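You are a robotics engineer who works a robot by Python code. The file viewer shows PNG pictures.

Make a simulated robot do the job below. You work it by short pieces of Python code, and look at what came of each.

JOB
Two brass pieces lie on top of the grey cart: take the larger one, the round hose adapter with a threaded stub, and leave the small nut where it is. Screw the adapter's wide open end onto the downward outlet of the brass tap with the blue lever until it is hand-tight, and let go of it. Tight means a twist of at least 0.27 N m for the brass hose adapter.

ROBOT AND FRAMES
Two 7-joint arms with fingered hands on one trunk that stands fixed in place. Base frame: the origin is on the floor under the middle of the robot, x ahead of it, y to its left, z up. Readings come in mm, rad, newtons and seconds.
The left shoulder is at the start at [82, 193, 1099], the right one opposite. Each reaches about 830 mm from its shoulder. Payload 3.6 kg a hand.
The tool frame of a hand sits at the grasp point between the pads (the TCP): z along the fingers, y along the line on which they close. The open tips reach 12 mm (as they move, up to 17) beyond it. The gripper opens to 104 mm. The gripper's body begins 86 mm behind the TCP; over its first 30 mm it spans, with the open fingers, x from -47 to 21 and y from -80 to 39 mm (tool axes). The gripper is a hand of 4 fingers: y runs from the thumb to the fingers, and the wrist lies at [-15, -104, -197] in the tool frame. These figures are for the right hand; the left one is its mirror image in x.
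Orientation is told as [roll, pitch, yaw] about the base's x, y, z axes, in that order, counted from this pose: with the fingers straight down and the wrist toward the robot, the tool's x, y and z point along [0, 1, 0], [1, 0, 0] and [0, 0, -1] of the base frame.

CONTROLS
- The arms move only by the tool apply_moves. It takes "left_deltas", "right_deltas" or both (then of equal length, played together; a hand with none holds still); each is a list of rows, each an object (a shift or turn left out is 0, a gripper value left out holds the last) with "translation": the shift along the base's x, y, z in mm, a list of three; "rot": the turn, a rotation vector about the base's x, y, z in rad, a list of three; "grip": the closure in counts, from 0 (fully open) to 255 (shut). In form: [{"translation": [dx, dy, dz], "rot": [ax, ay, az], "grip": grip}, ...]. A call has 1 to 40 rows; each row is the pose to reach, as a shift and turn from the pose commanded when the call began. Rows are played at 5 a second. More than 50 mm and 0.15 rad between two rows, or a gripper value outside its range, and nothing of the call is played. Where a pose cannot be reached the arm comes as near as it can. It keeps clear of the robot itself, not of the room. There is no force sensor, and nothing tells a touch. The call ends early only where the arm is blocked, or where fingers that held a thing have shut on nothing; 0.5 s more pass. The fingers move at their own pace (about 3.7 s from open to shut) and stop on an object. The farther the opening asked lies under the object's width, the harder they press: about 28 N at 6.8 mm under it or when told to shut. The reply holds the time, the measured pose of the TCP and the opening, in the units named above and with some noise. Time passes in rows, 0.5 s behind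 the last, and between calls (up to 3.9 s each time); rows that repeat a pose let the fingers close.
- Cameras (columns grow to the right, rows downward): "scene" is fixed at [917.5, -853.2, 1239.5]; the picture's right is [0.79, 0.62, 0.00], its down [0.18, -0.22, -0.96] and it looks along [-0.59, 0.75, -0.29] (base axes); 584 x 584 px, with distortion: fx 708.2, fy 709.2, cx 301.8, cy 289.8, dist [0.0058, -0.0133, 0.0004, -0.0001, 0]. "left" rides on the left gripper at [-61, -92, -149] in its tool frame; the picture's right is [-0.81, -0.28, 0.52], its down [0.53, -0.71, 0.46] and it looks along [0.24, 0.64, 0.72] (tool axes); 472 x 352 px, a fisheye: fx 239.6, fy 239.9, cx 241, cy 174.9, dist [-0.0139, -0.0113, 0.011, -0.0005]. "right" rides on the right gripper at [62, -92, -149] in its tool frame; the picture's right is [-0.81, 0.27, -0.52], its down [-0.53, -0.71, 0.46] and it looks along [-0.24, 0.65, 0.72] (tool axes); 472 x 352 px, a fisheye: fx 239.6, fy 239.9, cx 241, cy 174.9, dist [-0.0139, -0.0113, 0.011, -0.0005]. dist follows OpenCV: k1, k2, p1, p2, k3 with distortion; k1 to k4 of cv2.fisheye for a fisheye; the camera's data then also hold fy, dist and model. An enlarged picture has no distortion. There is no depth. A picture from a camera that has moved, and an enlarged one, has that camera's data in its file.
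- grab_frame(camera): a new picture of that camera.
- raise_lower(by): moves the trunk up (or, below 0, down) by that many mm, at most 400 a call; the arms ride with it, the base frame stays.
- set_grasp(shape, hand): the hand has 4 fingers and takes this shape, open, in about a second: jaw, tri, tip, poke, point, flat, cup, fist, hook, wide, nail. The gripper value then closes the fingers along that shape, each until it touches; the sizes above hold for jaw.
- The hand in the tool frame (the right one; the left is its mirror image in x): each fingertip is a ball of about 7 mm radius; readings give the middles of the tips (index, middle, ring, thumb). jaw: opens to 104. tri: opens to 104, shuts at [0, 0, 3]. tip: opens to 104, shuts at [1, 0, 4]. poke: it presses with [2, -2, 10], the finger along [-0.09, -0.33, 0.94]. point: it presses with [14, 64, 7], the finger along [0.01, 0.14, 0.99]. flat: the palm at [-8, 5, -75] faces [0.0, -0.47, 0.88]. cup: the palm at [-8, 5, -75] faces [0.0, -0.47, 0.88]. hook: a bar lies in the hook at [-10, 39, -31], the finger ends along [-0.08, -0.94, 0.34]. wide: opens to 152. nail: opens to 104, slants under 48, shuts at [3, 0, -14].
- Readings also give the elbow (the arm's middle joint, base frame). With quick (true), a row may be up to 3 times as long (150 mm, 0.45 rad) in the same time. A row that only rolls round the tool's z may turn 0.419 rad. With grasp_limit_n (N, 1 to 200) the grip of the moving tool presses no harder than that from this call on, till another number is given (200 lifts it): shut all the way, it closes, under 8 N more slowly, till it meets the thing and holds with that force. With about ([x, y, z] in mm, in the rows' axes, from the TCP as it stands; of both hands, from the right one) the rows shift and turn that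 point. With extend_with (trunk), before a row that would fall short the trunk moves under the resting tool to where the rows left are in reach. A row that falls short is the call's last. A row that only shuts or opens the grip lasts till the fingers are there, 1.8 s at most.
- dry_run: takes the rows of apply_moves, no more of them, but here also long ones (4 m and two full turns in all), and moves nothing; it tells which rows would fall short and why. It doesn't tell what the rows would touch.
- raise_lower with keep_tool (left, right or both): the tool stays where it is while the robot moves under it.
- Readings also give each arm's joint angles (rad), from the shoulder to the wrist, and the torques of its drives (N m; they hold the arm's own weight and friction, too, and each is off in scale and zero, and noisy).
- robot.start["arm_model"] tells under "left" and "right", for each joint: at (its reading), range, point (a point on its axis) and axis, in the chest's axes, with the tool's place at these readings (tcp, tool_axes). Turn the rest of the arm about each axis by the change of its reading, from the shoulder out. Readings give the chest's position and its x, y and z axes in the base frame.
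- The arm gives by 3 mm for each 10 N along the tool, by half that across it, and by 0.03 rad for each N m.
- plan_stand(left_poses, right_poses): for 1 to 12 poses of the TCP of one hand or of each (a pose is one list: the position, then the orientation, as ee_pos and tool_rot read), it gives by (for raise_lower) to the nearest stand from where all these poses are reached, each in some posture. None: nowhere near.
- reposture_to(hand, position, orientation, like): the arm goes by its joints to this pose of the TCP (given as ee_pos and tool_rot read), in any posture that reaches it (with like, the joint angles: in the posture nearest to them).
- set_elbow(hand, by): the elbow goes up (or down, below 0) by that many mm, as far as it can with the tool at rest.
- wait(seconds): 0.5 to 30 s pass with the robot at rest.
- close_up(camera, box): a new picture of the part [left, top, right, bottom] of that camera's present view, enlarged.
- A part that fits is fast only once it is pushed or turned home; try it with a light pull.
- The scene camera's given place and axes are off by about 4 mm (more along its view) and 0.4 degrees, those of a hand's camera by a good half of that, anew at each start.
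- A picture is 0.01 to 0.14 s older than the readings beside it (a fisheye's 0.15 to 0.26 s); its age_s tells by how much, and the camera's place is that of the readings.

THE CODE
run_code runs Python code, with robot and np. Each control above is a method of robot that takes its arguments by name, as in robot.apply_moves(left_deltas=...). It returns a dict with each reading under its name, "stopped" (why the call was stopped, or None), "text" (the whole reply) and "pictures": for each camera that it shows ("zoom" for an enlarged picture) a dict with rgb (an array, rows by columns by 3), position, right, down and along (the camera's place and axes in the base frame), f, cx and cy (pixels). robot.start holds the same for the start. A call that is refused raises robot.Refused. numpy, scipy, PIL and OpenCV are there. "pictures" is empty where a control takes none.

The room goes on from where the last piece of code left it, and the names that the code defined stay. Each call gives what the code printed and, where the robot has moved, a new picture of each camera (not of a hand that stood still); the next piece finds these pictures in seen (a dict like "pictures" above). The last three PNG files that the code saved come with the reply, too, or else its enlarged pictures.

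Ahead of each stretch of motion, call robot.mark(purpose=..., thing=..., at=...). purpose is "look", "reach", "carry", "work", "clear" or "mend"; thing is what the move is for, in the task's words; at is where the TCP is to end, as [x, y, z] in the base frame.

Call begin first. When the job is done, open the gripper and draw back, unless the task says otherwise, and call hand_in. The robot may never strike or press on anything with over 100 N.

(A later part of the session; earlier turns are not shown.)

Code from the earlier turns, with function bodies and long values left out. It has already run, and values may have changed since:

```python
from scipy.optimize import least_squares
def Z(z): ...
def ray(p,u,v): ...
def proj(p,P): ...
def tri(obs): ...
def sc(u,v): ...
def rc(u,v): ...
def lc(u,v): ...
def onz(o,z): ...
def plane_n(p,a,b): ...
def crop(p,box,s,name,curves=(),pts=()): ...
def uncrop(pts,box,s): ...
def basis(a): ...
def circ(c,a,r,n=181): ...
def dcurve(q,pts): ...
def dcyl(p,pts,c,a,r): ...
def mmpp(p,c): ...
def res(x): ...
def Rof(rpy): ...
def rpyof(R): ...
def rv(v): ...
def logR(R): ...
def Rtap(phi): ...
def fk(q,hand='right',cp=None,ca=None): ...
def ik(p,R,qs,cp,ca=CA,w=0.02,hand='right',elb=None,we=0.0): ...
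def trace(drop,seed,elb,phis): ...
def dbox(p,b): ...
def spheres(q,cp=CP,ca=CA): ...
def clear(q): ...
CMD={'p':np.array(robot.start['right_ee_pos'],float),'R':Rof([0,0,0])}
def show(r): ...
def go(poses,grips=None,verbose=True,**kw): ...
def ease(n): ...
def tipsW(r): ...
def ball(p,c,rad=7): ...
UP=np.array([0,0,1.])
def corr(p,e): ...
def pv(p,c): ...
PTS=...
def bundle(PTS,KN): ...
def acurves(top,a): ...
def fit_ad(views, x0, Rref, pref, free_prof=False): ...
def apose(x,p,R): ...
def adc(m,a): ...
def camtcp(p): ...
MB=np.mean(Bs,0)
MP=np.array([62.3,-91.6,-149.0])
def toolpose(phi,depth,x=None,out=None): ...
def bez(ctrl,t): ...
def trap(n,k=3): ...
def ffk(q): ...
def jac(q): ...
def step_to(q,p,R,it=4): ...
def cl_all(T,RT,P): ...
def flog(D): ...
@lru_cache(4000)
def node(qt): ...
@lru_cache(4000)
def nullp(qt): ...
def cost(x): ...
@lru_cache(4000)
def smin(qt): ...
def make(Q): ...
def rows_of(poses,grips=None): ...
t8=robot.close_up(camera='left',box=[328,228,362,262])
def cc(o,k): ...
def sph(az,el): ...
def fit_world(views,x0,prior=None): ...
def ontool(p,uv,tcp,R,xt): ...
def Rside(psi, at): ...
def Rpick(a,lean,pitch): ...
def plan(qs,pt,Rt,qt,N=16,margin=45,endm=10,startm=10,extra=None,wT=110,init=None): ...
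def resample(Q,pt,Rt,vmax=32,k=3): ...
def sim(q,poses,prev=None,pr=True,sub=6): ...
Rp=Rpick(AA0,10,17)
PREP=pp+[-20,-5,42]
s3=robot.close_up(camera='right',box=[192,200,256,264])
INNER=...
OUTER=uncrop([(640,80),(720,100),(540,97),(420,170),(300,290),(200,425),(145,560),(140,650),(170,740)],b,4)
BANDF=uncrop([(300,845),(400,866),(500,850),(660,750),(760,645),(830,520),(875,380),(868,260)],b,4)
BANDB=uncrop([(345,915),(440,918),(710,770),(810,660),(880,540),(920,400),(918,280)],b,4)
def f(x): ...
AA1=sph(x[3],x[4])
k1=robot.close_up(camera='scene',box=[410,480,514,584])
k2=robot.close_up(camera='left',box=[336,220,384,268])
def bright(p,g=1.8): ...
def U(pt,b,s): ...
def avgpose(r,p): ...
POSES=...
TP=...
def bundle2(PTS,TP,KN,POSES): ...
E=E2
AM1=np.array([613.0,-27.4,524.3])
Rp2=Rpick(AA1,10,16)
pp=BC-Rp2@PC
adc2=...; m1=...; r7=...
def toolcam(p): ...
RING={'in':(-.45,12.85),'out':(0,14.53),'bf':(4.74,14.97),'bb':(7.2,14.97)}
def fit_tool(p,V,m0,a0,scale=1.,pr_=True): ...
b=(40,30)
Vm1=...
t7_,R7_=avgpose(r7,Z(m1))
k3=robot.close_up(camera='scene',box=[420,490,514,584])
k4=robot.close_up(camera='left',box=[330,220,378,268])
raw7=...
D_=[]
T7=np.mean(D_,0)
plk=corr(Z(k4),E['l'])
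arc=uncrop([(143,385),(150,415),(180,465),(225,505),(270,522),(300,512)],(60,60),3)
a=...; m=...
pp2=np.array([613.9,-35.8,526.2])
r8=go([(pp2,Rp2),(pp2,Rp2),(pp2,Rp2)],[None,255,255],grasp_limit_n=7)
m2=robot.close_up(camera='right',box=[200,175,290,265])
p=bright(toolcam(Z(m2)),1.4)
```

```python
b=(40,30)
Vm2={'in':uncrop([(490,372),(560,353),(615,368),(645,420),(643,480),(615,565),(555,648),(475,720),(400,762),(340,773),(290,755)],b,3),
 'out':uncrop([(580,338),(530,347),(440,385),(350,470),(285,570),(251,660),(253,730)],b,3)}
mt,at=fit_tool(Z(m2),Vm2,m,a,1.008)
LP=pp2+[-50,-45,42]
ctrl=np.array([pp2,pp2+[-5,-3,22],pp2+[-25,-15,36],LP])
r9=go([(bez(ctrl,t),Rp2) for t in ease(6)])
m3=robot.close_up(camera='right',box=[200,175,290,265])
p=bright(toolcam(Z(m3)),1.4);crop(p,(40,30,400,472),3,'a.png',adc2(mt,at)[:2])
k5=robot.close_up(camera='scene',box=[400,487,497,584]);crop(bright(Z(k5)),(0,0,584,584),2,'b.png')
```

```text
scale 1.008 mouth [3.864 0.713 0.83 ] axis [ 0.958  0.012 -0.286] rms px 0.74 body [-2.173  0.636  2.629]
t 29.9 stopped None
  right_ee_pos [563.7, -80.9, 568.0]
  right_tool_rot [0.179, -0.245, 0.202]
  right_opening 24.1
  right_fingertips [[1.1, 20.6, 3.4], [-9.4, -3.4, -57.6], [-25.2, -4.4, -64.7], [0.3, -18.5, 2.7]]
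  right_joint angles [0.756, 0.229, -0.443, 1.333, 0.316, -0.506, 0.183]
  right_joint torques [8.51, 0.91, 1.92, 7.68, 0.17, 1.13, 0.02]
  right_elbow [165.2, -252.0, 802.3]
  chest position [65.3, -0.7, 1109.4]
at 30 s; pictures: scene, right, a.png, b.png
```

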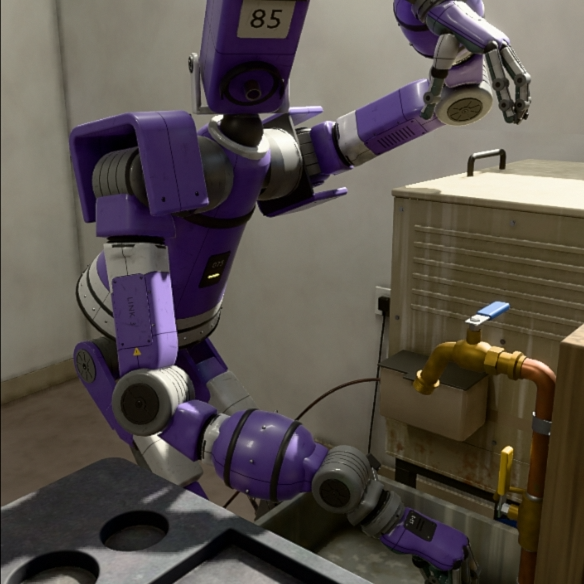

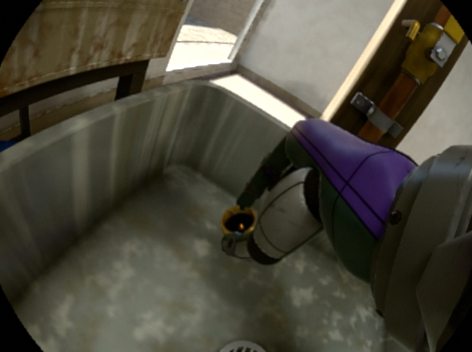

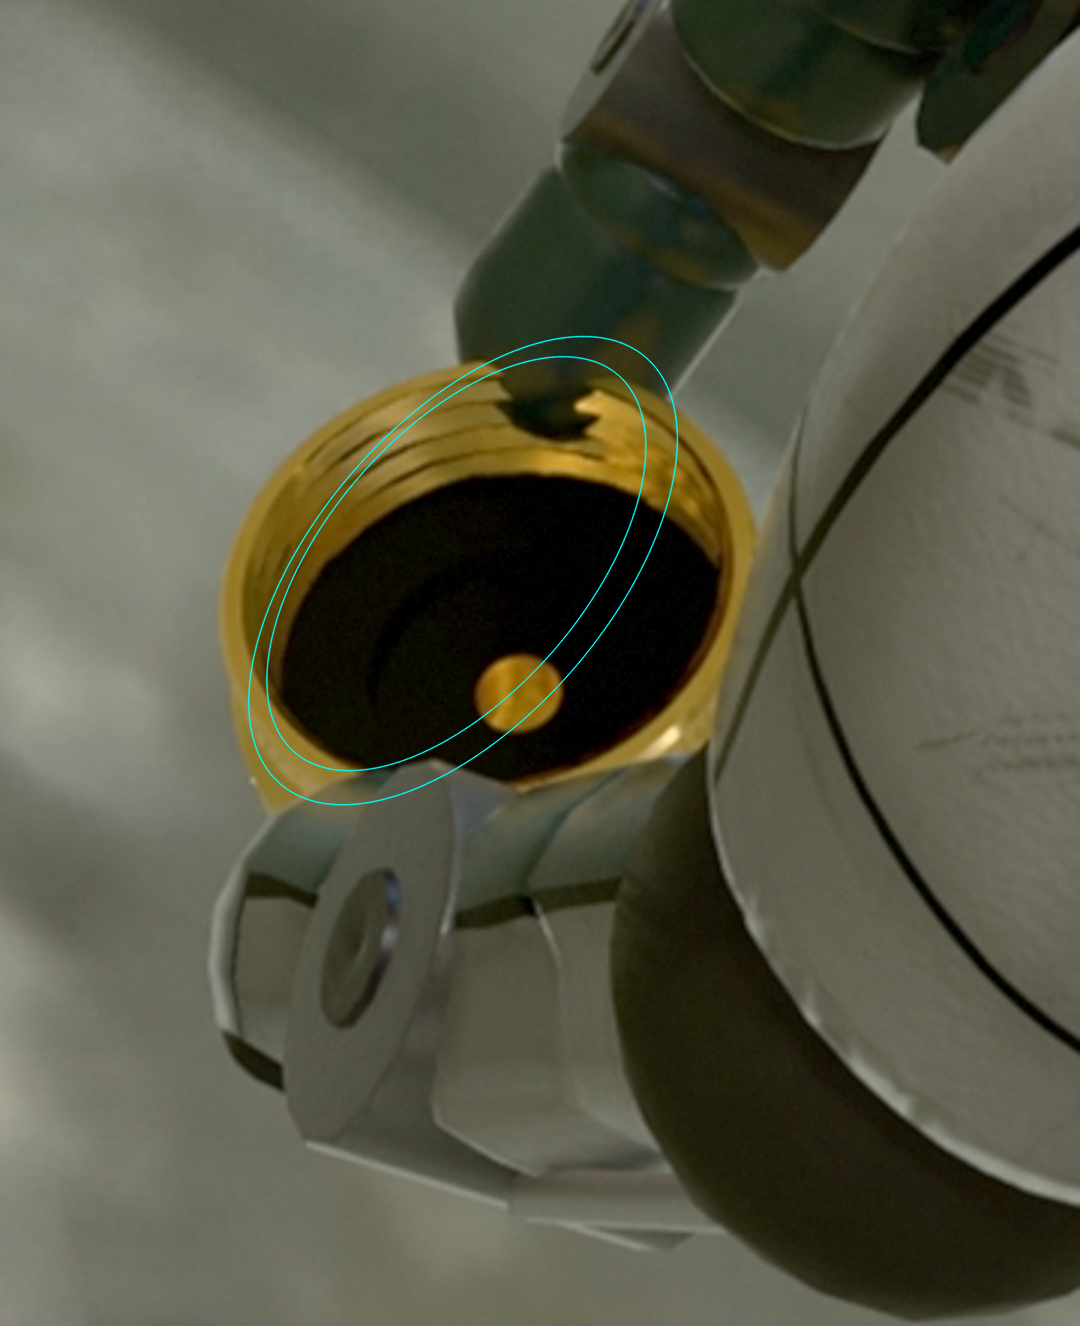

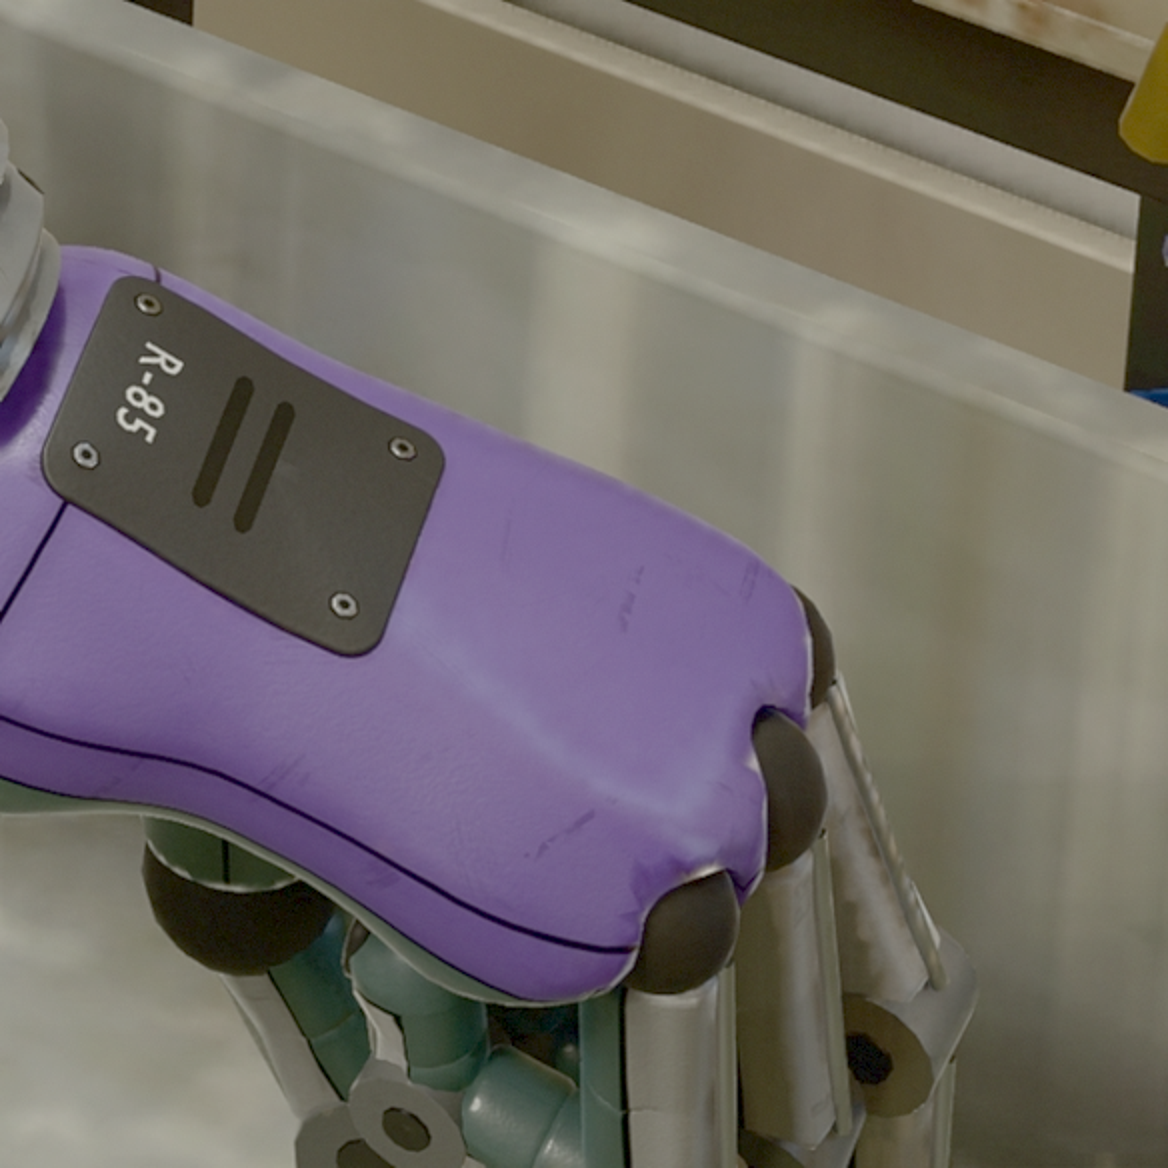

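```python
b=(40,30)
Vm3={'in':uncrop([(480,380),(410,398),(330,447),(265,530),(245,610),(258,690),(310,748),(350,770),(530,780),(610,752),(690,680),(728,590),(725,510),(690,440),(650,405)],b,3),
 'out':uncrop([(470,360),(400,378),(320,425),(250,505),(220,600),(228,675),(690,410),(735,465),(757,530)],b,3)}
mt3,at3=fit_tool(Z(m3),Vm3,np.array([2,0,-1.]),np.array([.4,0,-.9]),1.008)
print('world axis',Rp2@at3,'up in tool',Rp2.T@UP,'angle about y',np.degrees(np.arctan2(at3[0],-at3[2])),'vs hang',np.degrees(np.arctan2((Rp2.T@UP)[0],-(Rp2.T@UP)[2])))
for nm,(m_,a_) in (('before',(mt,at)),('now',(mt3,at3))):
    for pc in ([.3,0,3.3],[-.3,0,3.3]):
        d=np.array(pc)-m_;n_=np.cross(a_,[0,1,0]);print(nm,'pinch h',-d@a_,'transverse',d@n_)
# fixed point of the swing in the x-z plane
th=np.arctan2(at3[0],-at3[2])-np.arctan2(at[0],-at[2]);R2=np.array([[np.cos(th),-np.sin(th)],[np.sin(th),np.cos(th)]])
print(R2@at[[0,2]],'pivot',np.linalg.solve(np.eye(2)-R2,mt3[[0,2]]-R2@mt[[0,2]]))
p=bright(toolcam(Z(m3)),1.4);crop(p,(40,30,400,400),2,'a.png',adc2(mt3,at3))
```

```text
scale 1.008 mouth [1.894 0.717 0.845] axis [ 0.689 -0.008 -0.724] rms px 0.91 body [-2.448  0.77   5.409]
world axis [-0.316  0.499  0.807] up in tool [ 0.169  0.241 -0.956] angle about y 43.57587813975406 vs hang 10.000000000000005
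before pinch h 4.129904608232753 transverse 1.3490273999616937
before pinch h 4.7048720655501555 transverse 1.177685719611988
now pinch h 2.8716569431898167 transverse 0.5375782495793704
now pinch h 3.2852311816575015 transverse 0.10291623414054181
[ 0.689 -0.724] pivot [2.907 4.536]
at 30 s; pictures: a.png
```

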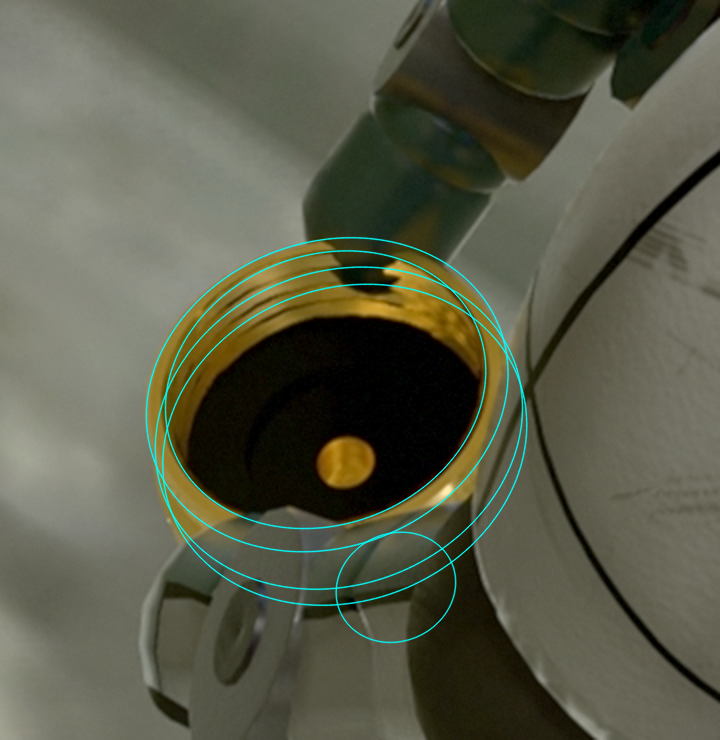

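```python
Rq=Rpick(AA1,14,4);SP=np.array([552,-122,546.])
robot.mark(purpose='mend',thing='brass hose adapter',at=[552,-122,529])
p0=CMD['p'].copy();w=logR(Rq@CMD['R'].T);Rc=CMD['R'].copy()
poses=[(p0+(SP-p0)*t,rv(w*t)@Rc) for t in ease(5)]
sim(r9['right_joint angles'],poses)
r10=go(poses)
m4=robot.close_up(camera='right',box=[200,175,290,265])
p=bright(toolcam(Z(m4)),1.4);crop(p,(40,30,400,472),3,'a.png',adc2(mt3,at3)[:2])
```

```text
[563. -85. 566.] 5 0.024 [ 0.77  0.25 -0.46  1.32  0.36 -0.52  0.17] 0.0 [ 169. -258.  805.] 1 floor 41.0
[560. -95. 560.] 12 0.056 [ 0.81  0.3  -0.51  1.29  0.49 -0.53  0.13] 0.0 [ 178. -273.  812.] 1 floor 37.0
[ 556. -107.  554.] 14 0.067 [ 0.86  0.35 -0.56  1.25  0.64 -0.55  0.06] 0.0 [ 190. -287.  820.] 1 floor 32.0
[ 553. -118.  548.] 12 0.056 [ 0.9   0.39 -0.6   1.2   0.77 -0.57 -0.02] 0.0 [ 199. -296.  827.] 1 floor 27.0
[ 552. -122.  546.] 5 0.024 [ 0.91  0.4  -0.61  1.18  0.82 -0.59 -0.05] 0.0 [ 203. -299.  830.] 1 floor 25.0
t 31.4 stopped None
  right_ee_pos [552.9, -122.5, 546.0]
  right_tool_rot [0.243, -0.061, 0.309]
  right_opening 25.2
  right_fingertips [[-0.2, 21.4, 4.3], [-8.6, -2.8, -54.8], [-24.7, -5.4, -60.9], [0.3, -18.5, 2.7]]
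  right_joint angles [0.915, 0.401, -0.616, 1.183, 0.824, -0.588, -0.047]
  right_joint torques [8.87, 4.11, 3.9, 6.97, 0.35, 0.72, 0.02]
  right_elbow [204.6, -299.3, 829.9]
  chest position [65.4, -0.7, 1109.4]
at 31 s; pictures: scene, right, a.png
```

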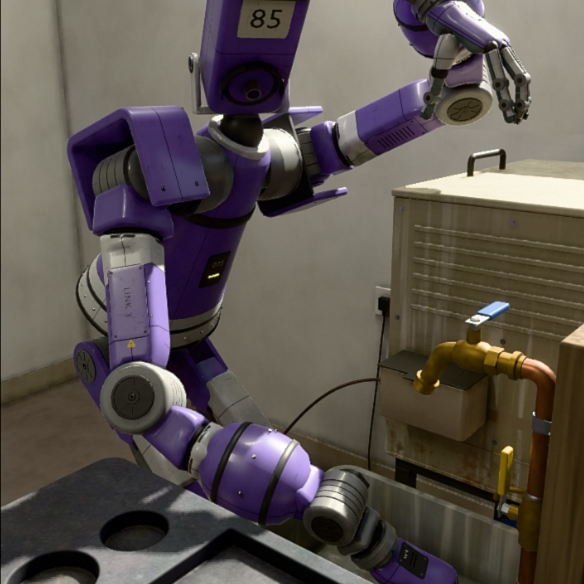

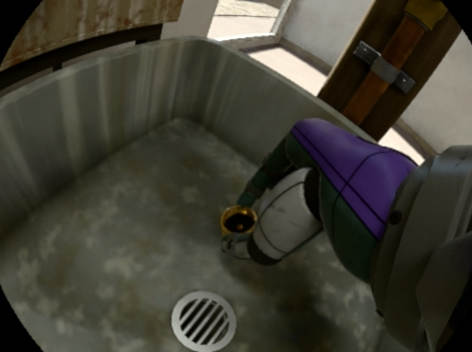

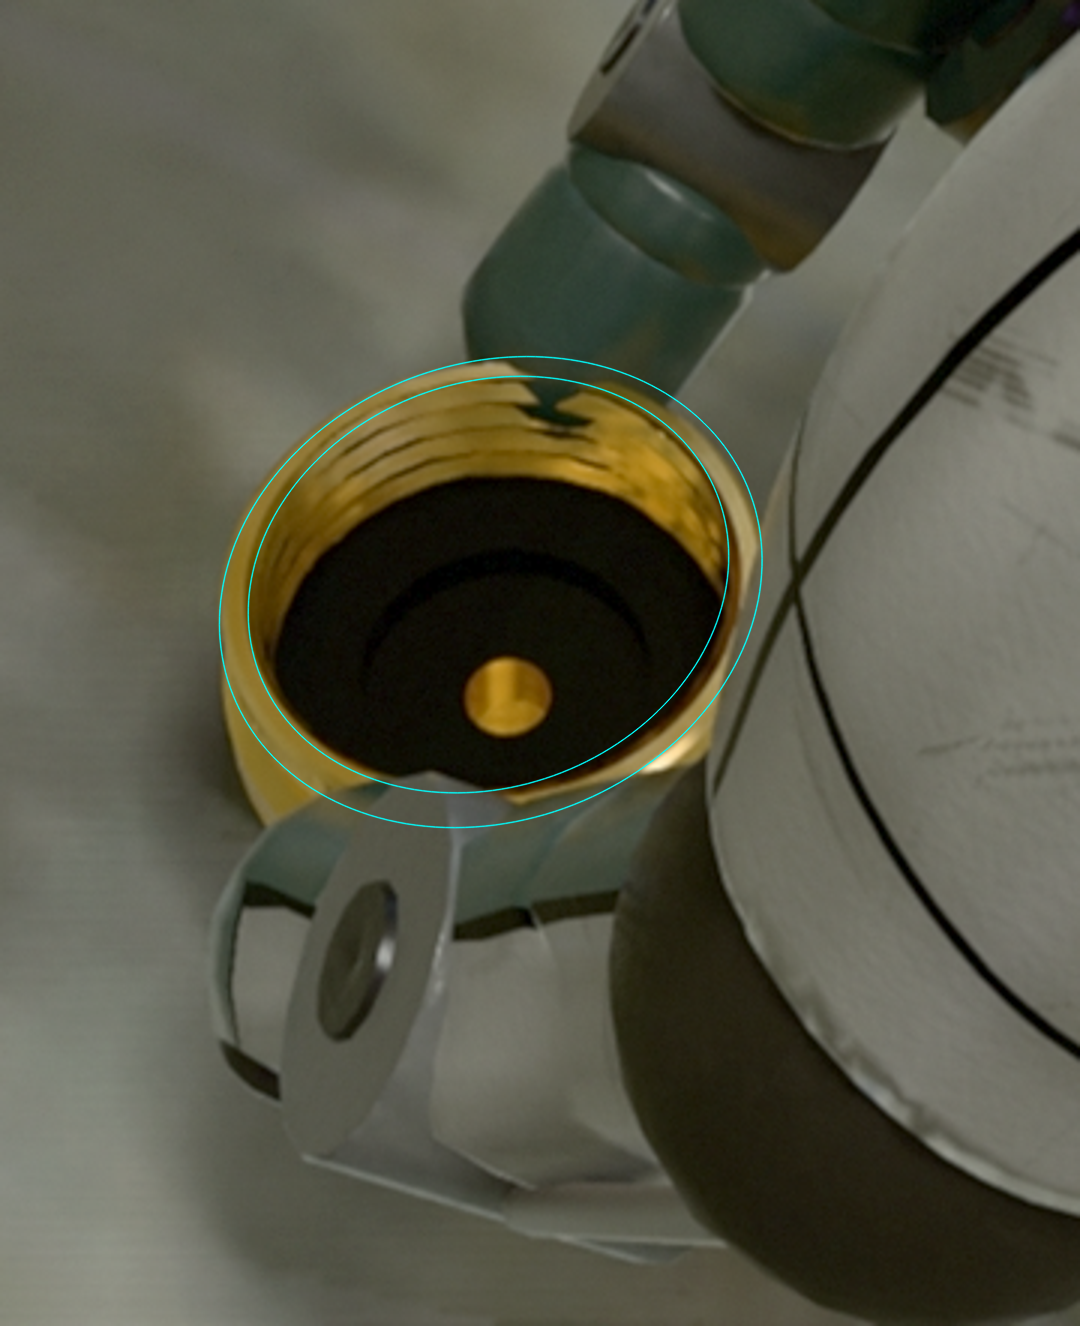

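```python
b=(40,30)
Vm4={'in':uncrop([(480,382),(410,400),(330,450),(265,530),(244,610),(256,690),(305,745),(355,772),(535,786),(615,757),(692,685),(731,595),(727,510),(692,445),(650,408)],b,3),
 'out':uncrop([(470,362),(400,380),(320,427),(250,505),(219,600),(226,675),(690,414),(735,468),(759,530)],b,3)}
mt4,at4=fit_tool(Z(m4),Vm4,mt3,at3,1.008);print('el',np.degrees(np.arcsin((Rq@at4)[2])))
d1=robot.close_up(camera='right',box=[165,278,245,352]);crop(bright(Z(d1),1.3),(0,0,472,472),2,'a.png')
print(camtcp(Z(d1))[0])
```

```text
scale 1.008 mouth [1.922 0.324 0.441] axis [ 0.674 -0.002 -0.738] rms px 0.94 body [-2.326  0.337  5.093]
el 61.38327454606031
[ 553.109 -121.672  546.865]
at 31 s; pictures: a.png
```

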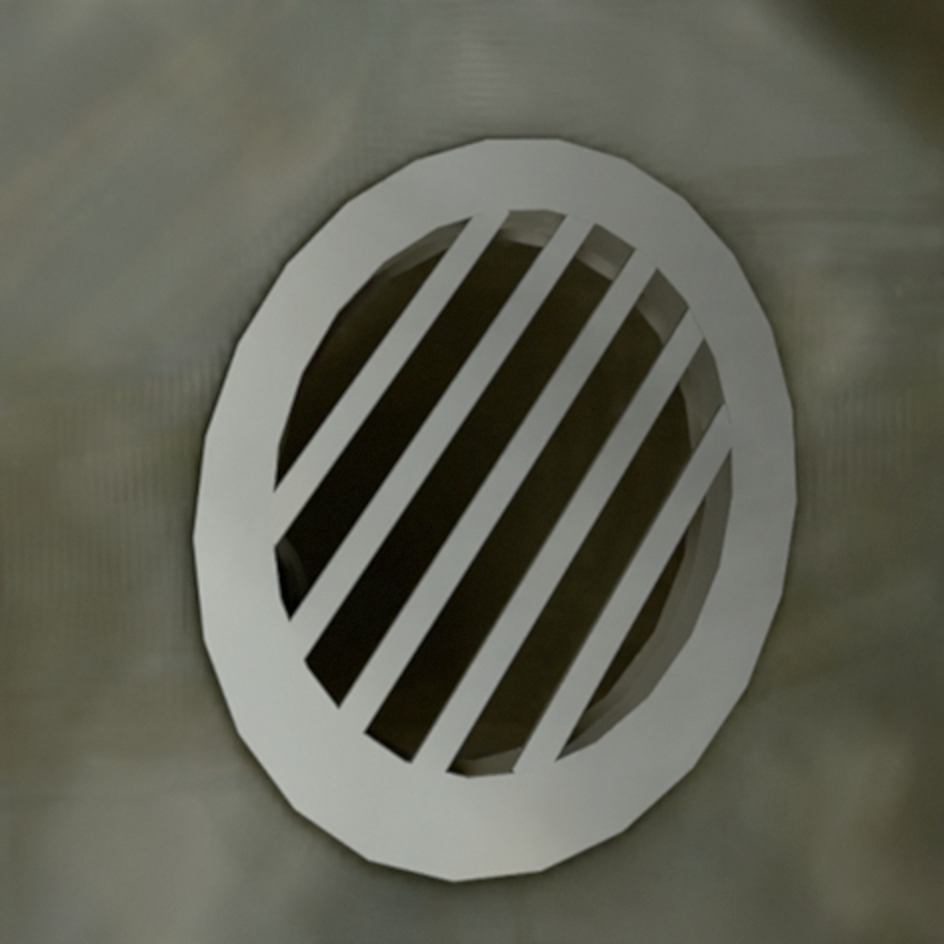

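```python
pd=corr(Z(d1),E['r']);dr=uncrop([(490,138),(625,158),(735,255),(792,405),(783,595),(693,770),(540,871),(370,860),(238,735),(193,535),(236,347),(345,203)],(0,0),2)
s=least_squares(lambda x:dcurve(proj(pd,circ([x[0],x[1],509],UP,x[2])),dr),[480,-150,20]);print(s.x,np.std(s.fun))
print('drain',tri([(pd,*pv(pd,[s.x[0],s.x[1],509]))]*3+[(corr(p,E[c]),*uv) for c,p,uv,_ in PTS['drain']]))
ZF=507.5;PV=np.array([0.3,0,3.4]);HP=3.3
prof=np.array([(0,14.5),(.5,14.8),(2.5,14.8),(5,15),(10,15),(11.5,14.6),(13,13.5),(15,10.5),(31,5.3),(31.5,4.9)])
def hgt(e): return np.max((prof[:,0]-HP)*np.sin(e)+prof[:,1]*np.cos(e))
DIRM=np.array([AA1[0],AA1[1],0]);DIRM/=np.linalg.norm(DIRM)
def travel(e0,e1): es=np.linspace(e0,e1,50);return np.mean([hgt(e) for e in es])*(e0-e1)
e0=np.radians(61);piv0=SP+Rq@PV
def rollpose(e,lean,pitch,dz=0):
    e=np.radians(e);R=Rpick(AA1,lean,pitch);c=piv0+DIRM*travel(e0,e);c[2]=ZF+hgt(e)+dz;return c-R@PV,R
poses=[rollpose(61,13.5,3,3),rollpose(57,13,2,.5),rollpose(49,12,1.5),rollpose(41,11,1.5),rollpose(35,10,1.5)]
for p,R in poses: print(p)
r11=go(poses)
m5=robot.close_up(camera='right',box=[200,175,290,265])
a_=CMD['R'].T@(DIRM*np.cos(np.radians(35))+UP*np.sin(np.radians(35)))
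p=bright(toolcam(Z(m5)),1.4);crop(p,(40,30,400,472),3,'a.png',adc2(PV+HP*a_,a_)[:1])
```

```text
[ 480.637 -149.183   25.953] 0.33502024912488326
drain (array([ 480.118, -149.559,  509.605]), [0.61, 0.61, 0.61, 1.36, 0.94, 0.18])
[ 552.047 -121.957  540.772]
[ 551.468 -120.157  537.563]
[ 550.284 -116.748  535.26 ]
[ 549.17  -113.619  532.978]
[ 548.405 -111.473  531.025]
t 32.7 stopped None
  right_ee_pos [548.7, -110.9, 531.4]
  right_tool_rot [0.176, -0.021, 0.332]
  right_opening 25.3
  right_fingertips [[-0.2, 20.2, 4.4], [-8.6, -2.8, -54.8], [-24.7, -5.4, -60.9], [0.3, -18.5, 2.7]]
  right_joint angles [0.927, 0.349, -0.635, 1.148, 0.682, -0.614, 0.01]
  right_joint torques [9.0, 2.76, 3.7, 6.8, 0.04, 0.65, 0.09]
  right_elbow [209.2, -282.9, 825.1]
  chest position [65.3, -0.7, 1109.4]
at 33 s; pictures: scene, right, a.png
```

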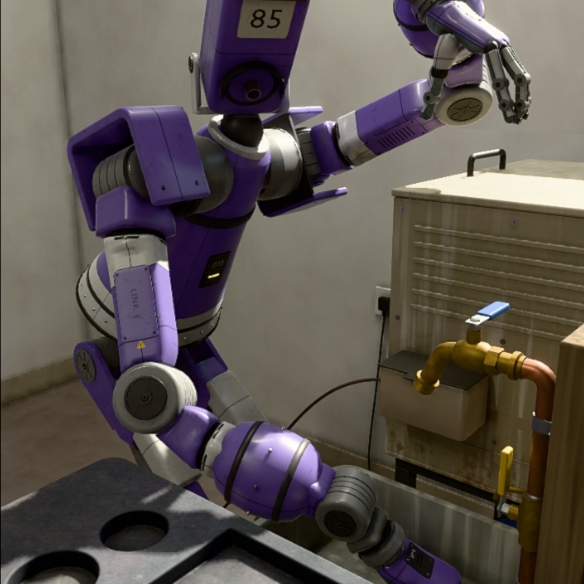

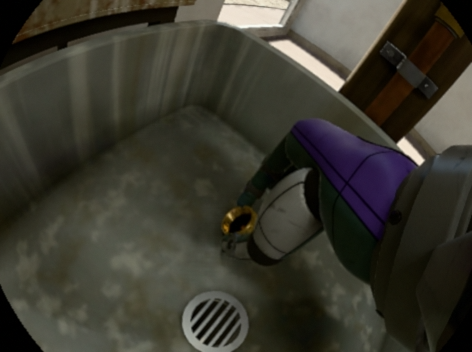

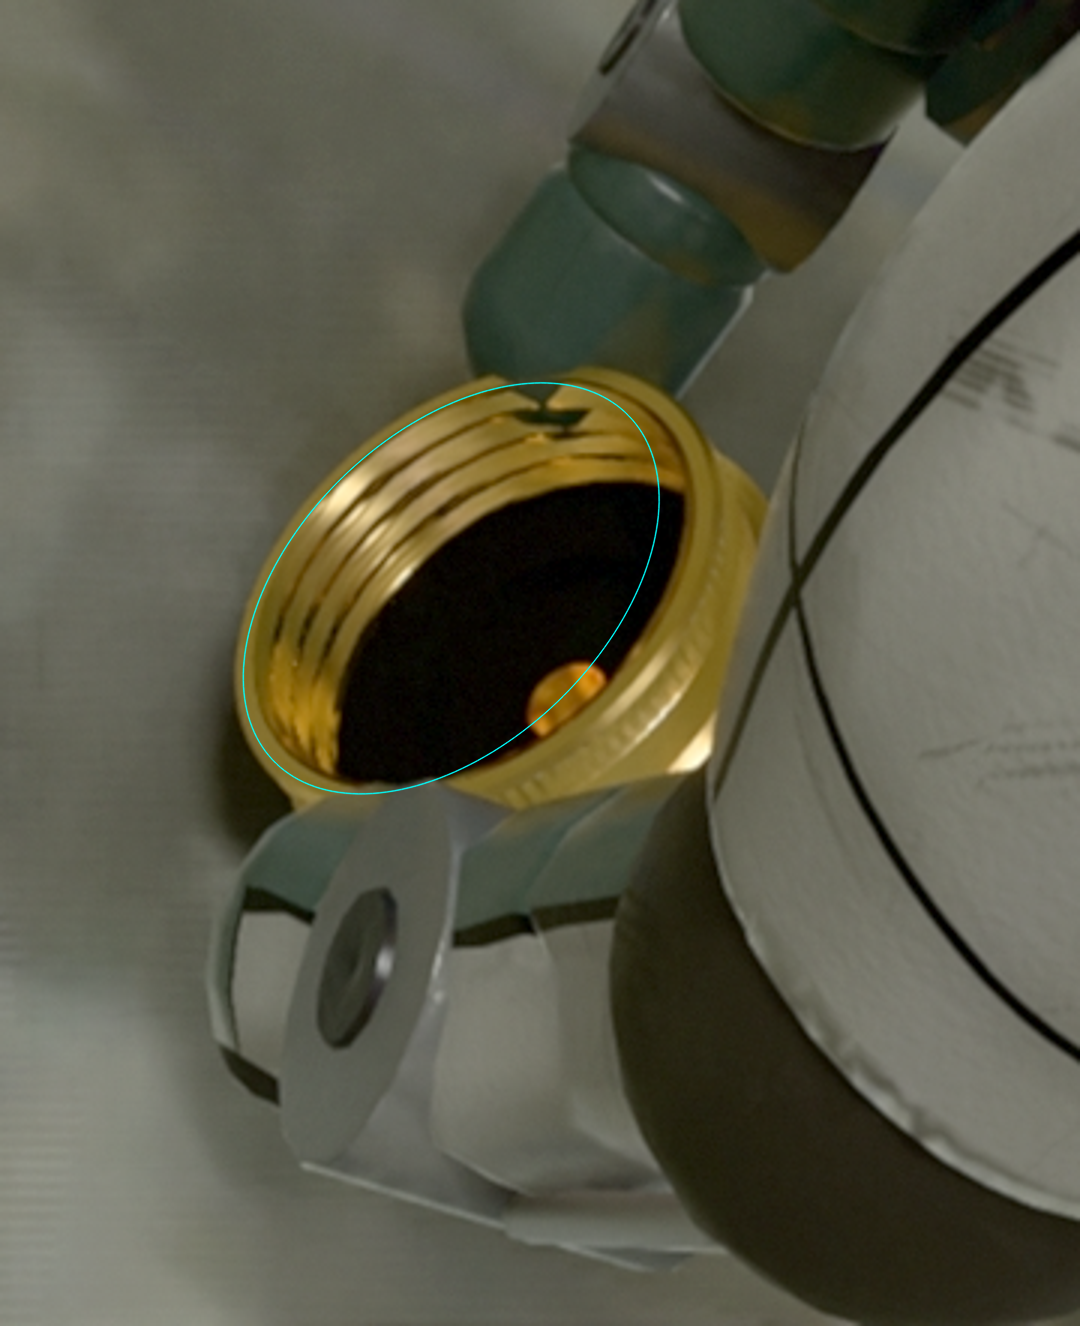

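```python
b=(40,30)
Vm5={'in':uncrop([(570,379),(630,392),(675,440),(686,510),(665,595),(610,678),(535,742),(460,774),(340,778),(285,748),(258,690),(470,400),(400,440)],b,3),
 'out':uncrop([(590,365),(650,380),(480,377),(400,418),(315,495),(255,590),(234,670),(250,745)],b,3)}
mt5,at5=fit_tool(Z(m5),Vm5,mt4,at4,1.008)
t11,R11=avgpose(r11,Z(m5));t11=(2*t11+CMD['p'])/3;aw=CMD['R']@at5;mw=t11+CMD['R']@mt5;e=np.arcsin(aw[2])
print('el',np.degrees(e),'mouth',mw,'floor',mw[2]-np.max(prof[:,0]*np.sin(e)+prof[:,1]*np.cos(e)),t11-CMD['p'])
for nm,(m_,a_) in (('4',(mt4,at4)),('5',(mt5,at5))):
    d=PV-m_;n_=np.cross(a_,[0,1,0]);print(nm,'pinch h',-d@a_,'transverse',d@n_)
```

```text
scale 1.008 mouth [2.173 0.952 2.037] axis [ 0.883  0.018 -0.469] rms px 0.71 body [-3.39   0.841  4.991]
el 37.980376953264646 mouth [ 548.651 -108.447  529.878] floor 506.6236237477892 [0.116 0.346 0.46 ]
4 pinch h 3.2782859714325325 transverse 0.797415069453033
5 pinch h 2.310073363609726 transverse 0.32514241827621504
at 33 s; pictures: none, as the robot has not moved
```

```python
ZF=506.7;HP=2.8
def hgt(e): return np.max((prof[:,0]-HP)*np.sin(e)+(prof[:,1]-.4)*np.cos(e))
e0=np.radians(38);piv0=CMD['p']+CMD['R']@PV
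plan_=[(31,9,-.4),(22,8,-.9),(9,7,-1.1),(-5,6,-1.1),(-19,5,-1.1),(-32,4,-1),(-44,3,-.7),(-53,2.5,-.4),(-57,2,-.3)]
poses=[rollpose(e,l,2,dz) for e,l,dz in plan_]
for p,R in poses: print(p)
r12=go(poses)
m6=robot.close_up(camera='right',box=[200,175,290,265])
a_=CMD['R'].T@(DIRM*np.cos(np.radians(-57))+UP*np.sin(np.radians(-57)))
p=bright(toolcam(Z(m6)),1.4);crop(p,(40,30,400,472),3,'a.png',adc2(PV+HP*a_,a_)[1::3])
```

```text
[ 547.539 -109.126  528.334]
[ 546.612 -106.523  525.549]
[ 545.371 -103.038  524.483]
[544.126 -99.544 523.494]
[542.911 -96.131 523.324]
[541.826 -93.086 522.51 ]
[540.907 -90.503 521.466]
[540.296 -88.789 520.404]
[540.045 -88.082 519.814]
t 34.9 stopped None
  right_ee_pos [540.9, -87.6, 522.9]
  right_tool_rot [0.03, -0.036, 0.33]
  right_opening 25.2
  right_fingertips [[0.6, 18.5, 3.1], [-8.6, -2.1, -58.3], [-25.3, -3.8, -64.5], [-0.9, -18.5, 3.3]]
  right_joint angles [0.86, 0.248, -0.602, 1.197, 0.291, -0.646, 0.182]
  right_joint torques [6.68, 1.88, 2.44, 5.17, -0.17, 0.28, 0.03]
  right_elbow [196.3, -253.8, 812.7]
  chest position [64.9, -0.6, 1109.4]
at 35 s; pictures: scene, right, a.png
```

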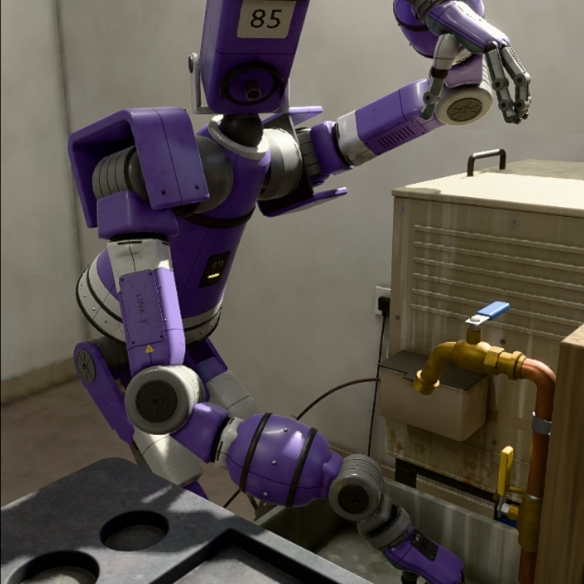

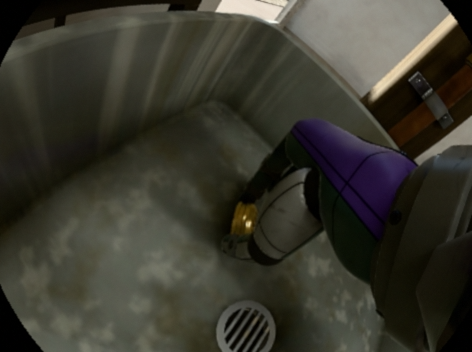

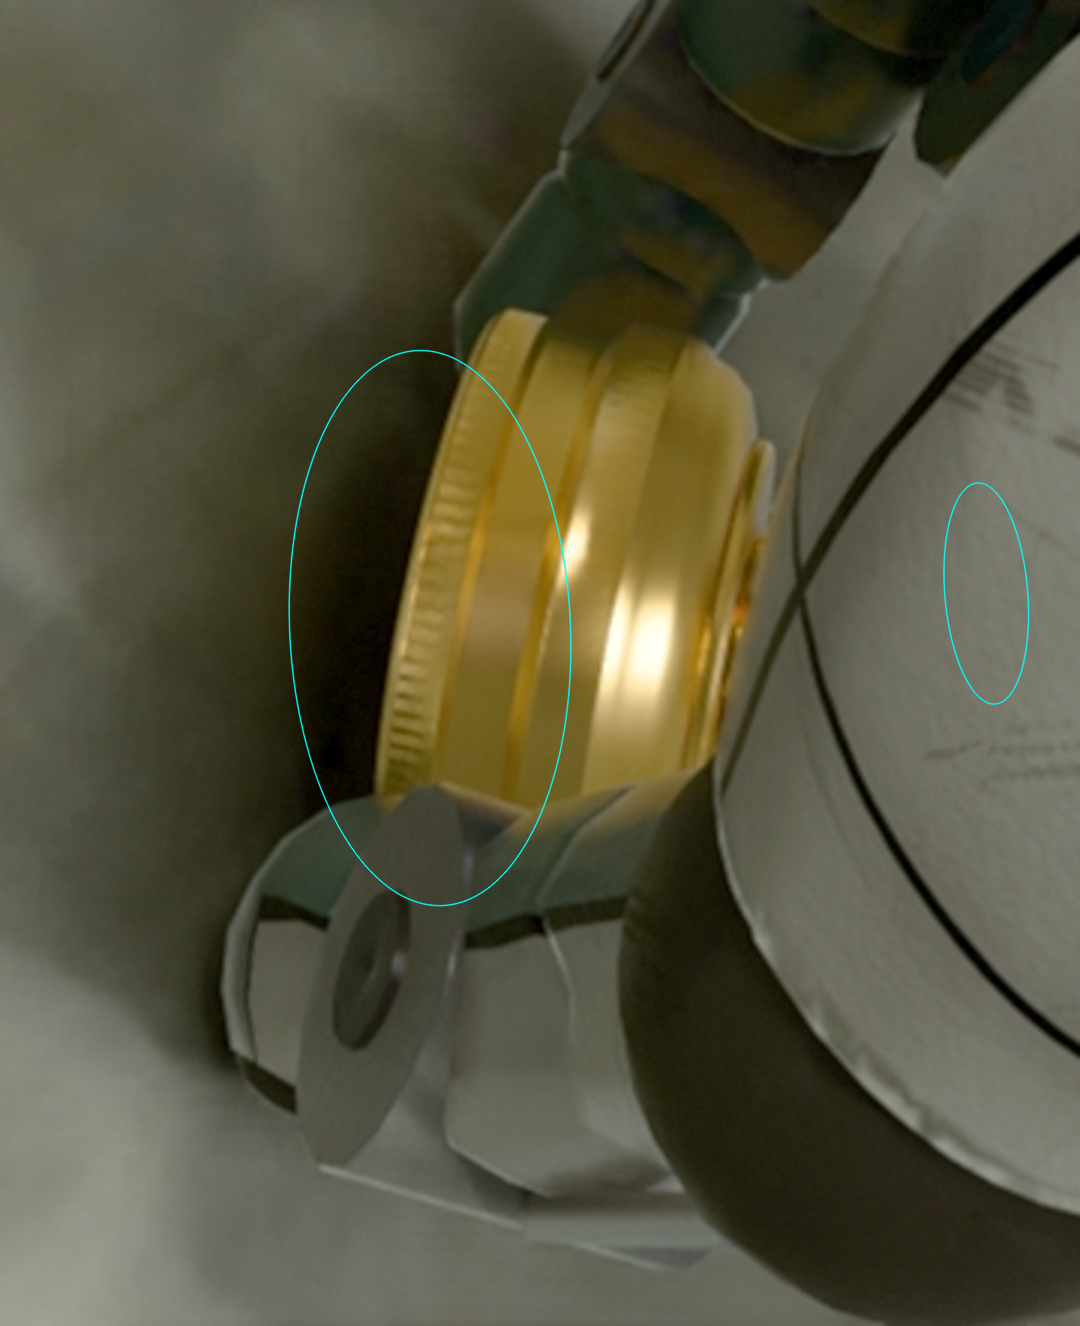

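```python
p0=CMD['p'].copy();Rc=CMD['R'].copy()
r13=go([(p0+DIRM*d+UP*z,Rc) for d,z in ((2.5,1.0),(5.5,.8),(8,.2),(9.5,0))])
m7=robot.close_up(camera='right',box=[200,175,290,265])
a_=CMD['R'].T@(DIRM*np.cos(np.radians(-57))+UP*np.sin(np.radians(-57)))
p=bright(toolcam(Z(m7)),1.4);crop(p,(40,30,400,472),3,'a.png',adc2(PV+HP*a_,a_)[1::3])
```

```text
t 36.2 stopped None
  right_ee_pos [537.9, -79.8, 520.7]
  right_tool_rot [0.034, -0.032, 0.33]
  right_opening 26.9
  right_fingertips [[0.2, 21.2, 3.0], [-7.8, -3.0, -54.7], [-25.5, -5.0, -62.0], [-0.3, -19.2, 3.2]]
  right_joint angles [0.852, 0.229, -0.6, 1.201, 0.26, -0.653, 0.197]
  right_joint torques [7.6, -0.36, 1.6, 6.39, 0.23, 0.39, 0.02]
  right_elbow [190.2, -246.6, 808.5]
  chest position [65.2, -0.7, 1109.4]
at 36 s; pictures: scene, right, a.png
```

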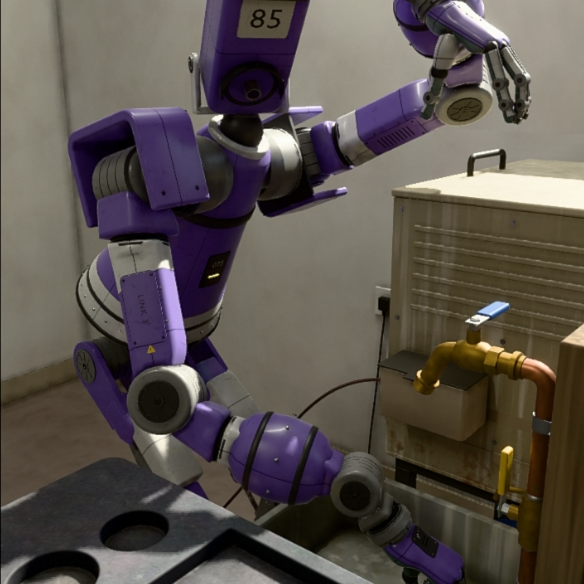

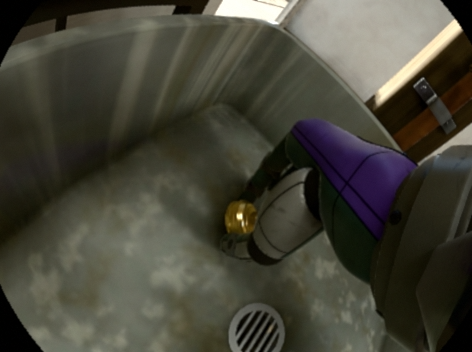

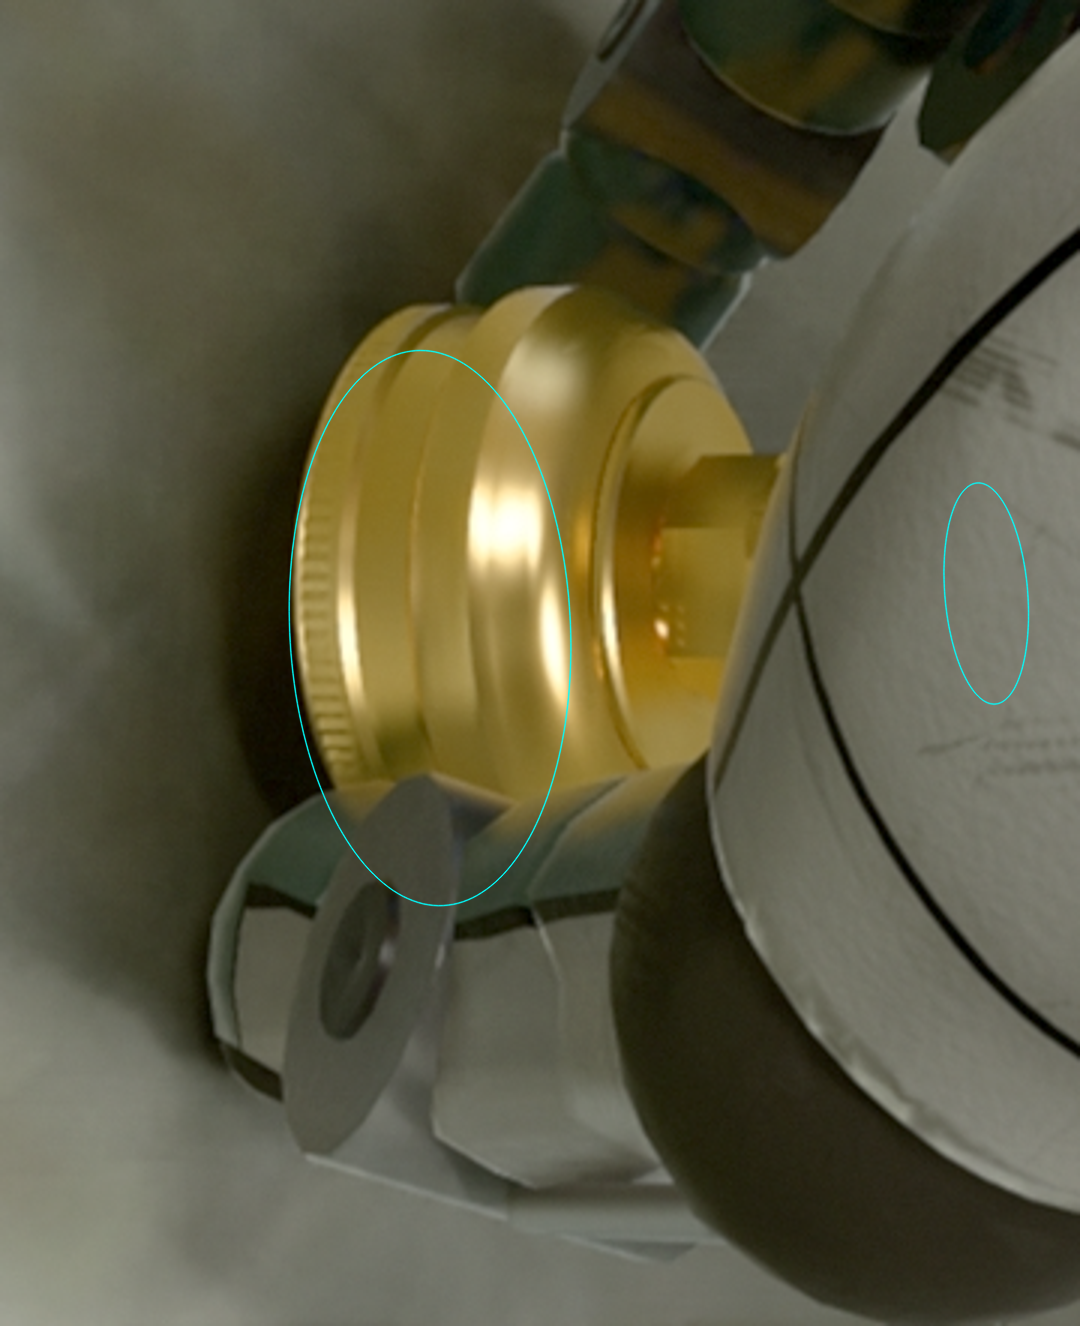

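```python
p0=CMD['p'].copy();Rc=CMD['R'].copy();RG=Rof([0,0,.34]);w=logR(RG@Rc.T)
p1=p0+DIRM*2+UP*.3
robot.mark(purpose='mend',thing='brass hose adapter',at=[float(v) for v in p1+UP*44])
poses=[(p1,Rc),(p1+UP*.5,Rc),(p1+UP*1,Rc),(p1+UP*3,Rc)]+[(p1+UP*z,rv(w*z/44)@Rc) for z in (12,26,38,44)]
r14=go(poses,[None,140,140,140,130,120,110,100])
m8=robot.close_up(camera='right',box=[180,195,260,275])
m9=robot.close_up(camera='left',box=[345,225,395,275])
```

```text
t 39.3 stopped None
  right_ee_pos [537.6, -76.9, 563.8]
  right_tool_rot [-0.002, -0.004, 0.337]
  right_opening 61.6
  right_fingertips [[0.1, 39.8, 4.5], [-7.8, -3.0, -46.2], [-25.4, -7.1, -54.9], [-0.4, -38.5, 3.0]]
  right_joint angles [0.857, 0.267, -0.613, 1.388, 0.229, -0.852, 0.248]
  right_joint torques [8.81, 0.54, 2.96, 7.47, -0.04, 0.72, 0.0]
  right_elbow [191.8, -258.6, 812.6]
  chest position [65.2, -0.7, 1109.6]
at 39 s; pictures: scene, right, 124_zoom.png, 125_zoom.png
```

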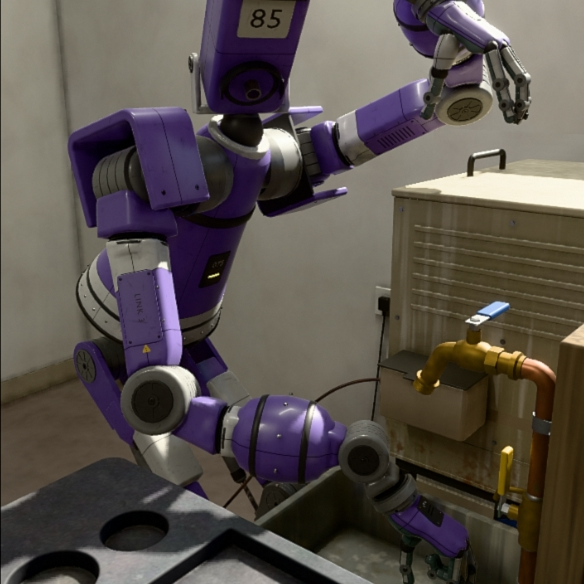

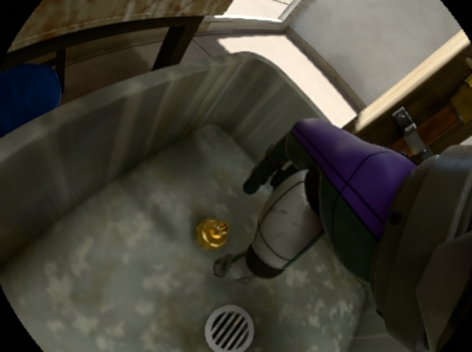

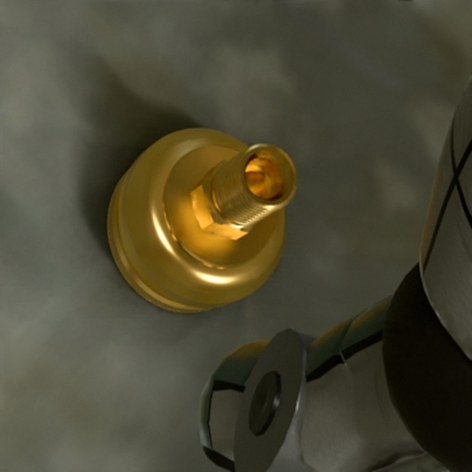

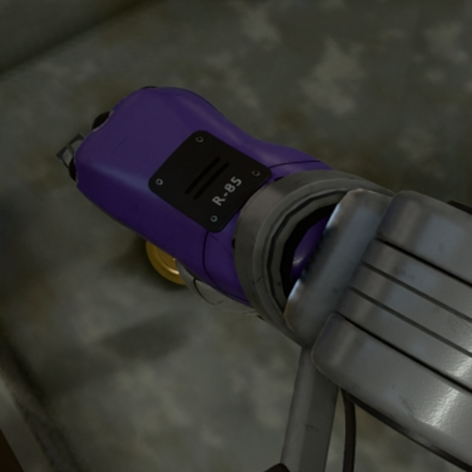

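```python
p=bright(toolcam(Z(m8)),1.4);crop(p,(90,110,320,330),5,'a.png')
t14,R14=avgpose(r14,Z(m8));t14=(2*t14+CMD['p'])/3;print(t14,CMD['p'])
o,d=ray(toolcam(Z(m8)),269.5,174.5);o=t14+R14@o;d=R14@d
for zf in (506,507,508):print(o+d*(zf+31.7-o[2])/d[2])
TOP=o+d*(507+31.7-o[2])/d[2]
p=bright(corr(Z(m9),E['l']),1.6);crop(p,(130,220,230,300),8,'b.png',adc2(TOP-UP*31.7,-UP)[1:4])
```

```text
[537.229 -77.313 563.553] [536.184 -77.249 564.114]
[538.9   -74.601 537.7  ]
[538.269 -74.45  538.7  ]
[537.637 -74.299 539.7  ]
at 39 s; pictures: a.png, b.png
```

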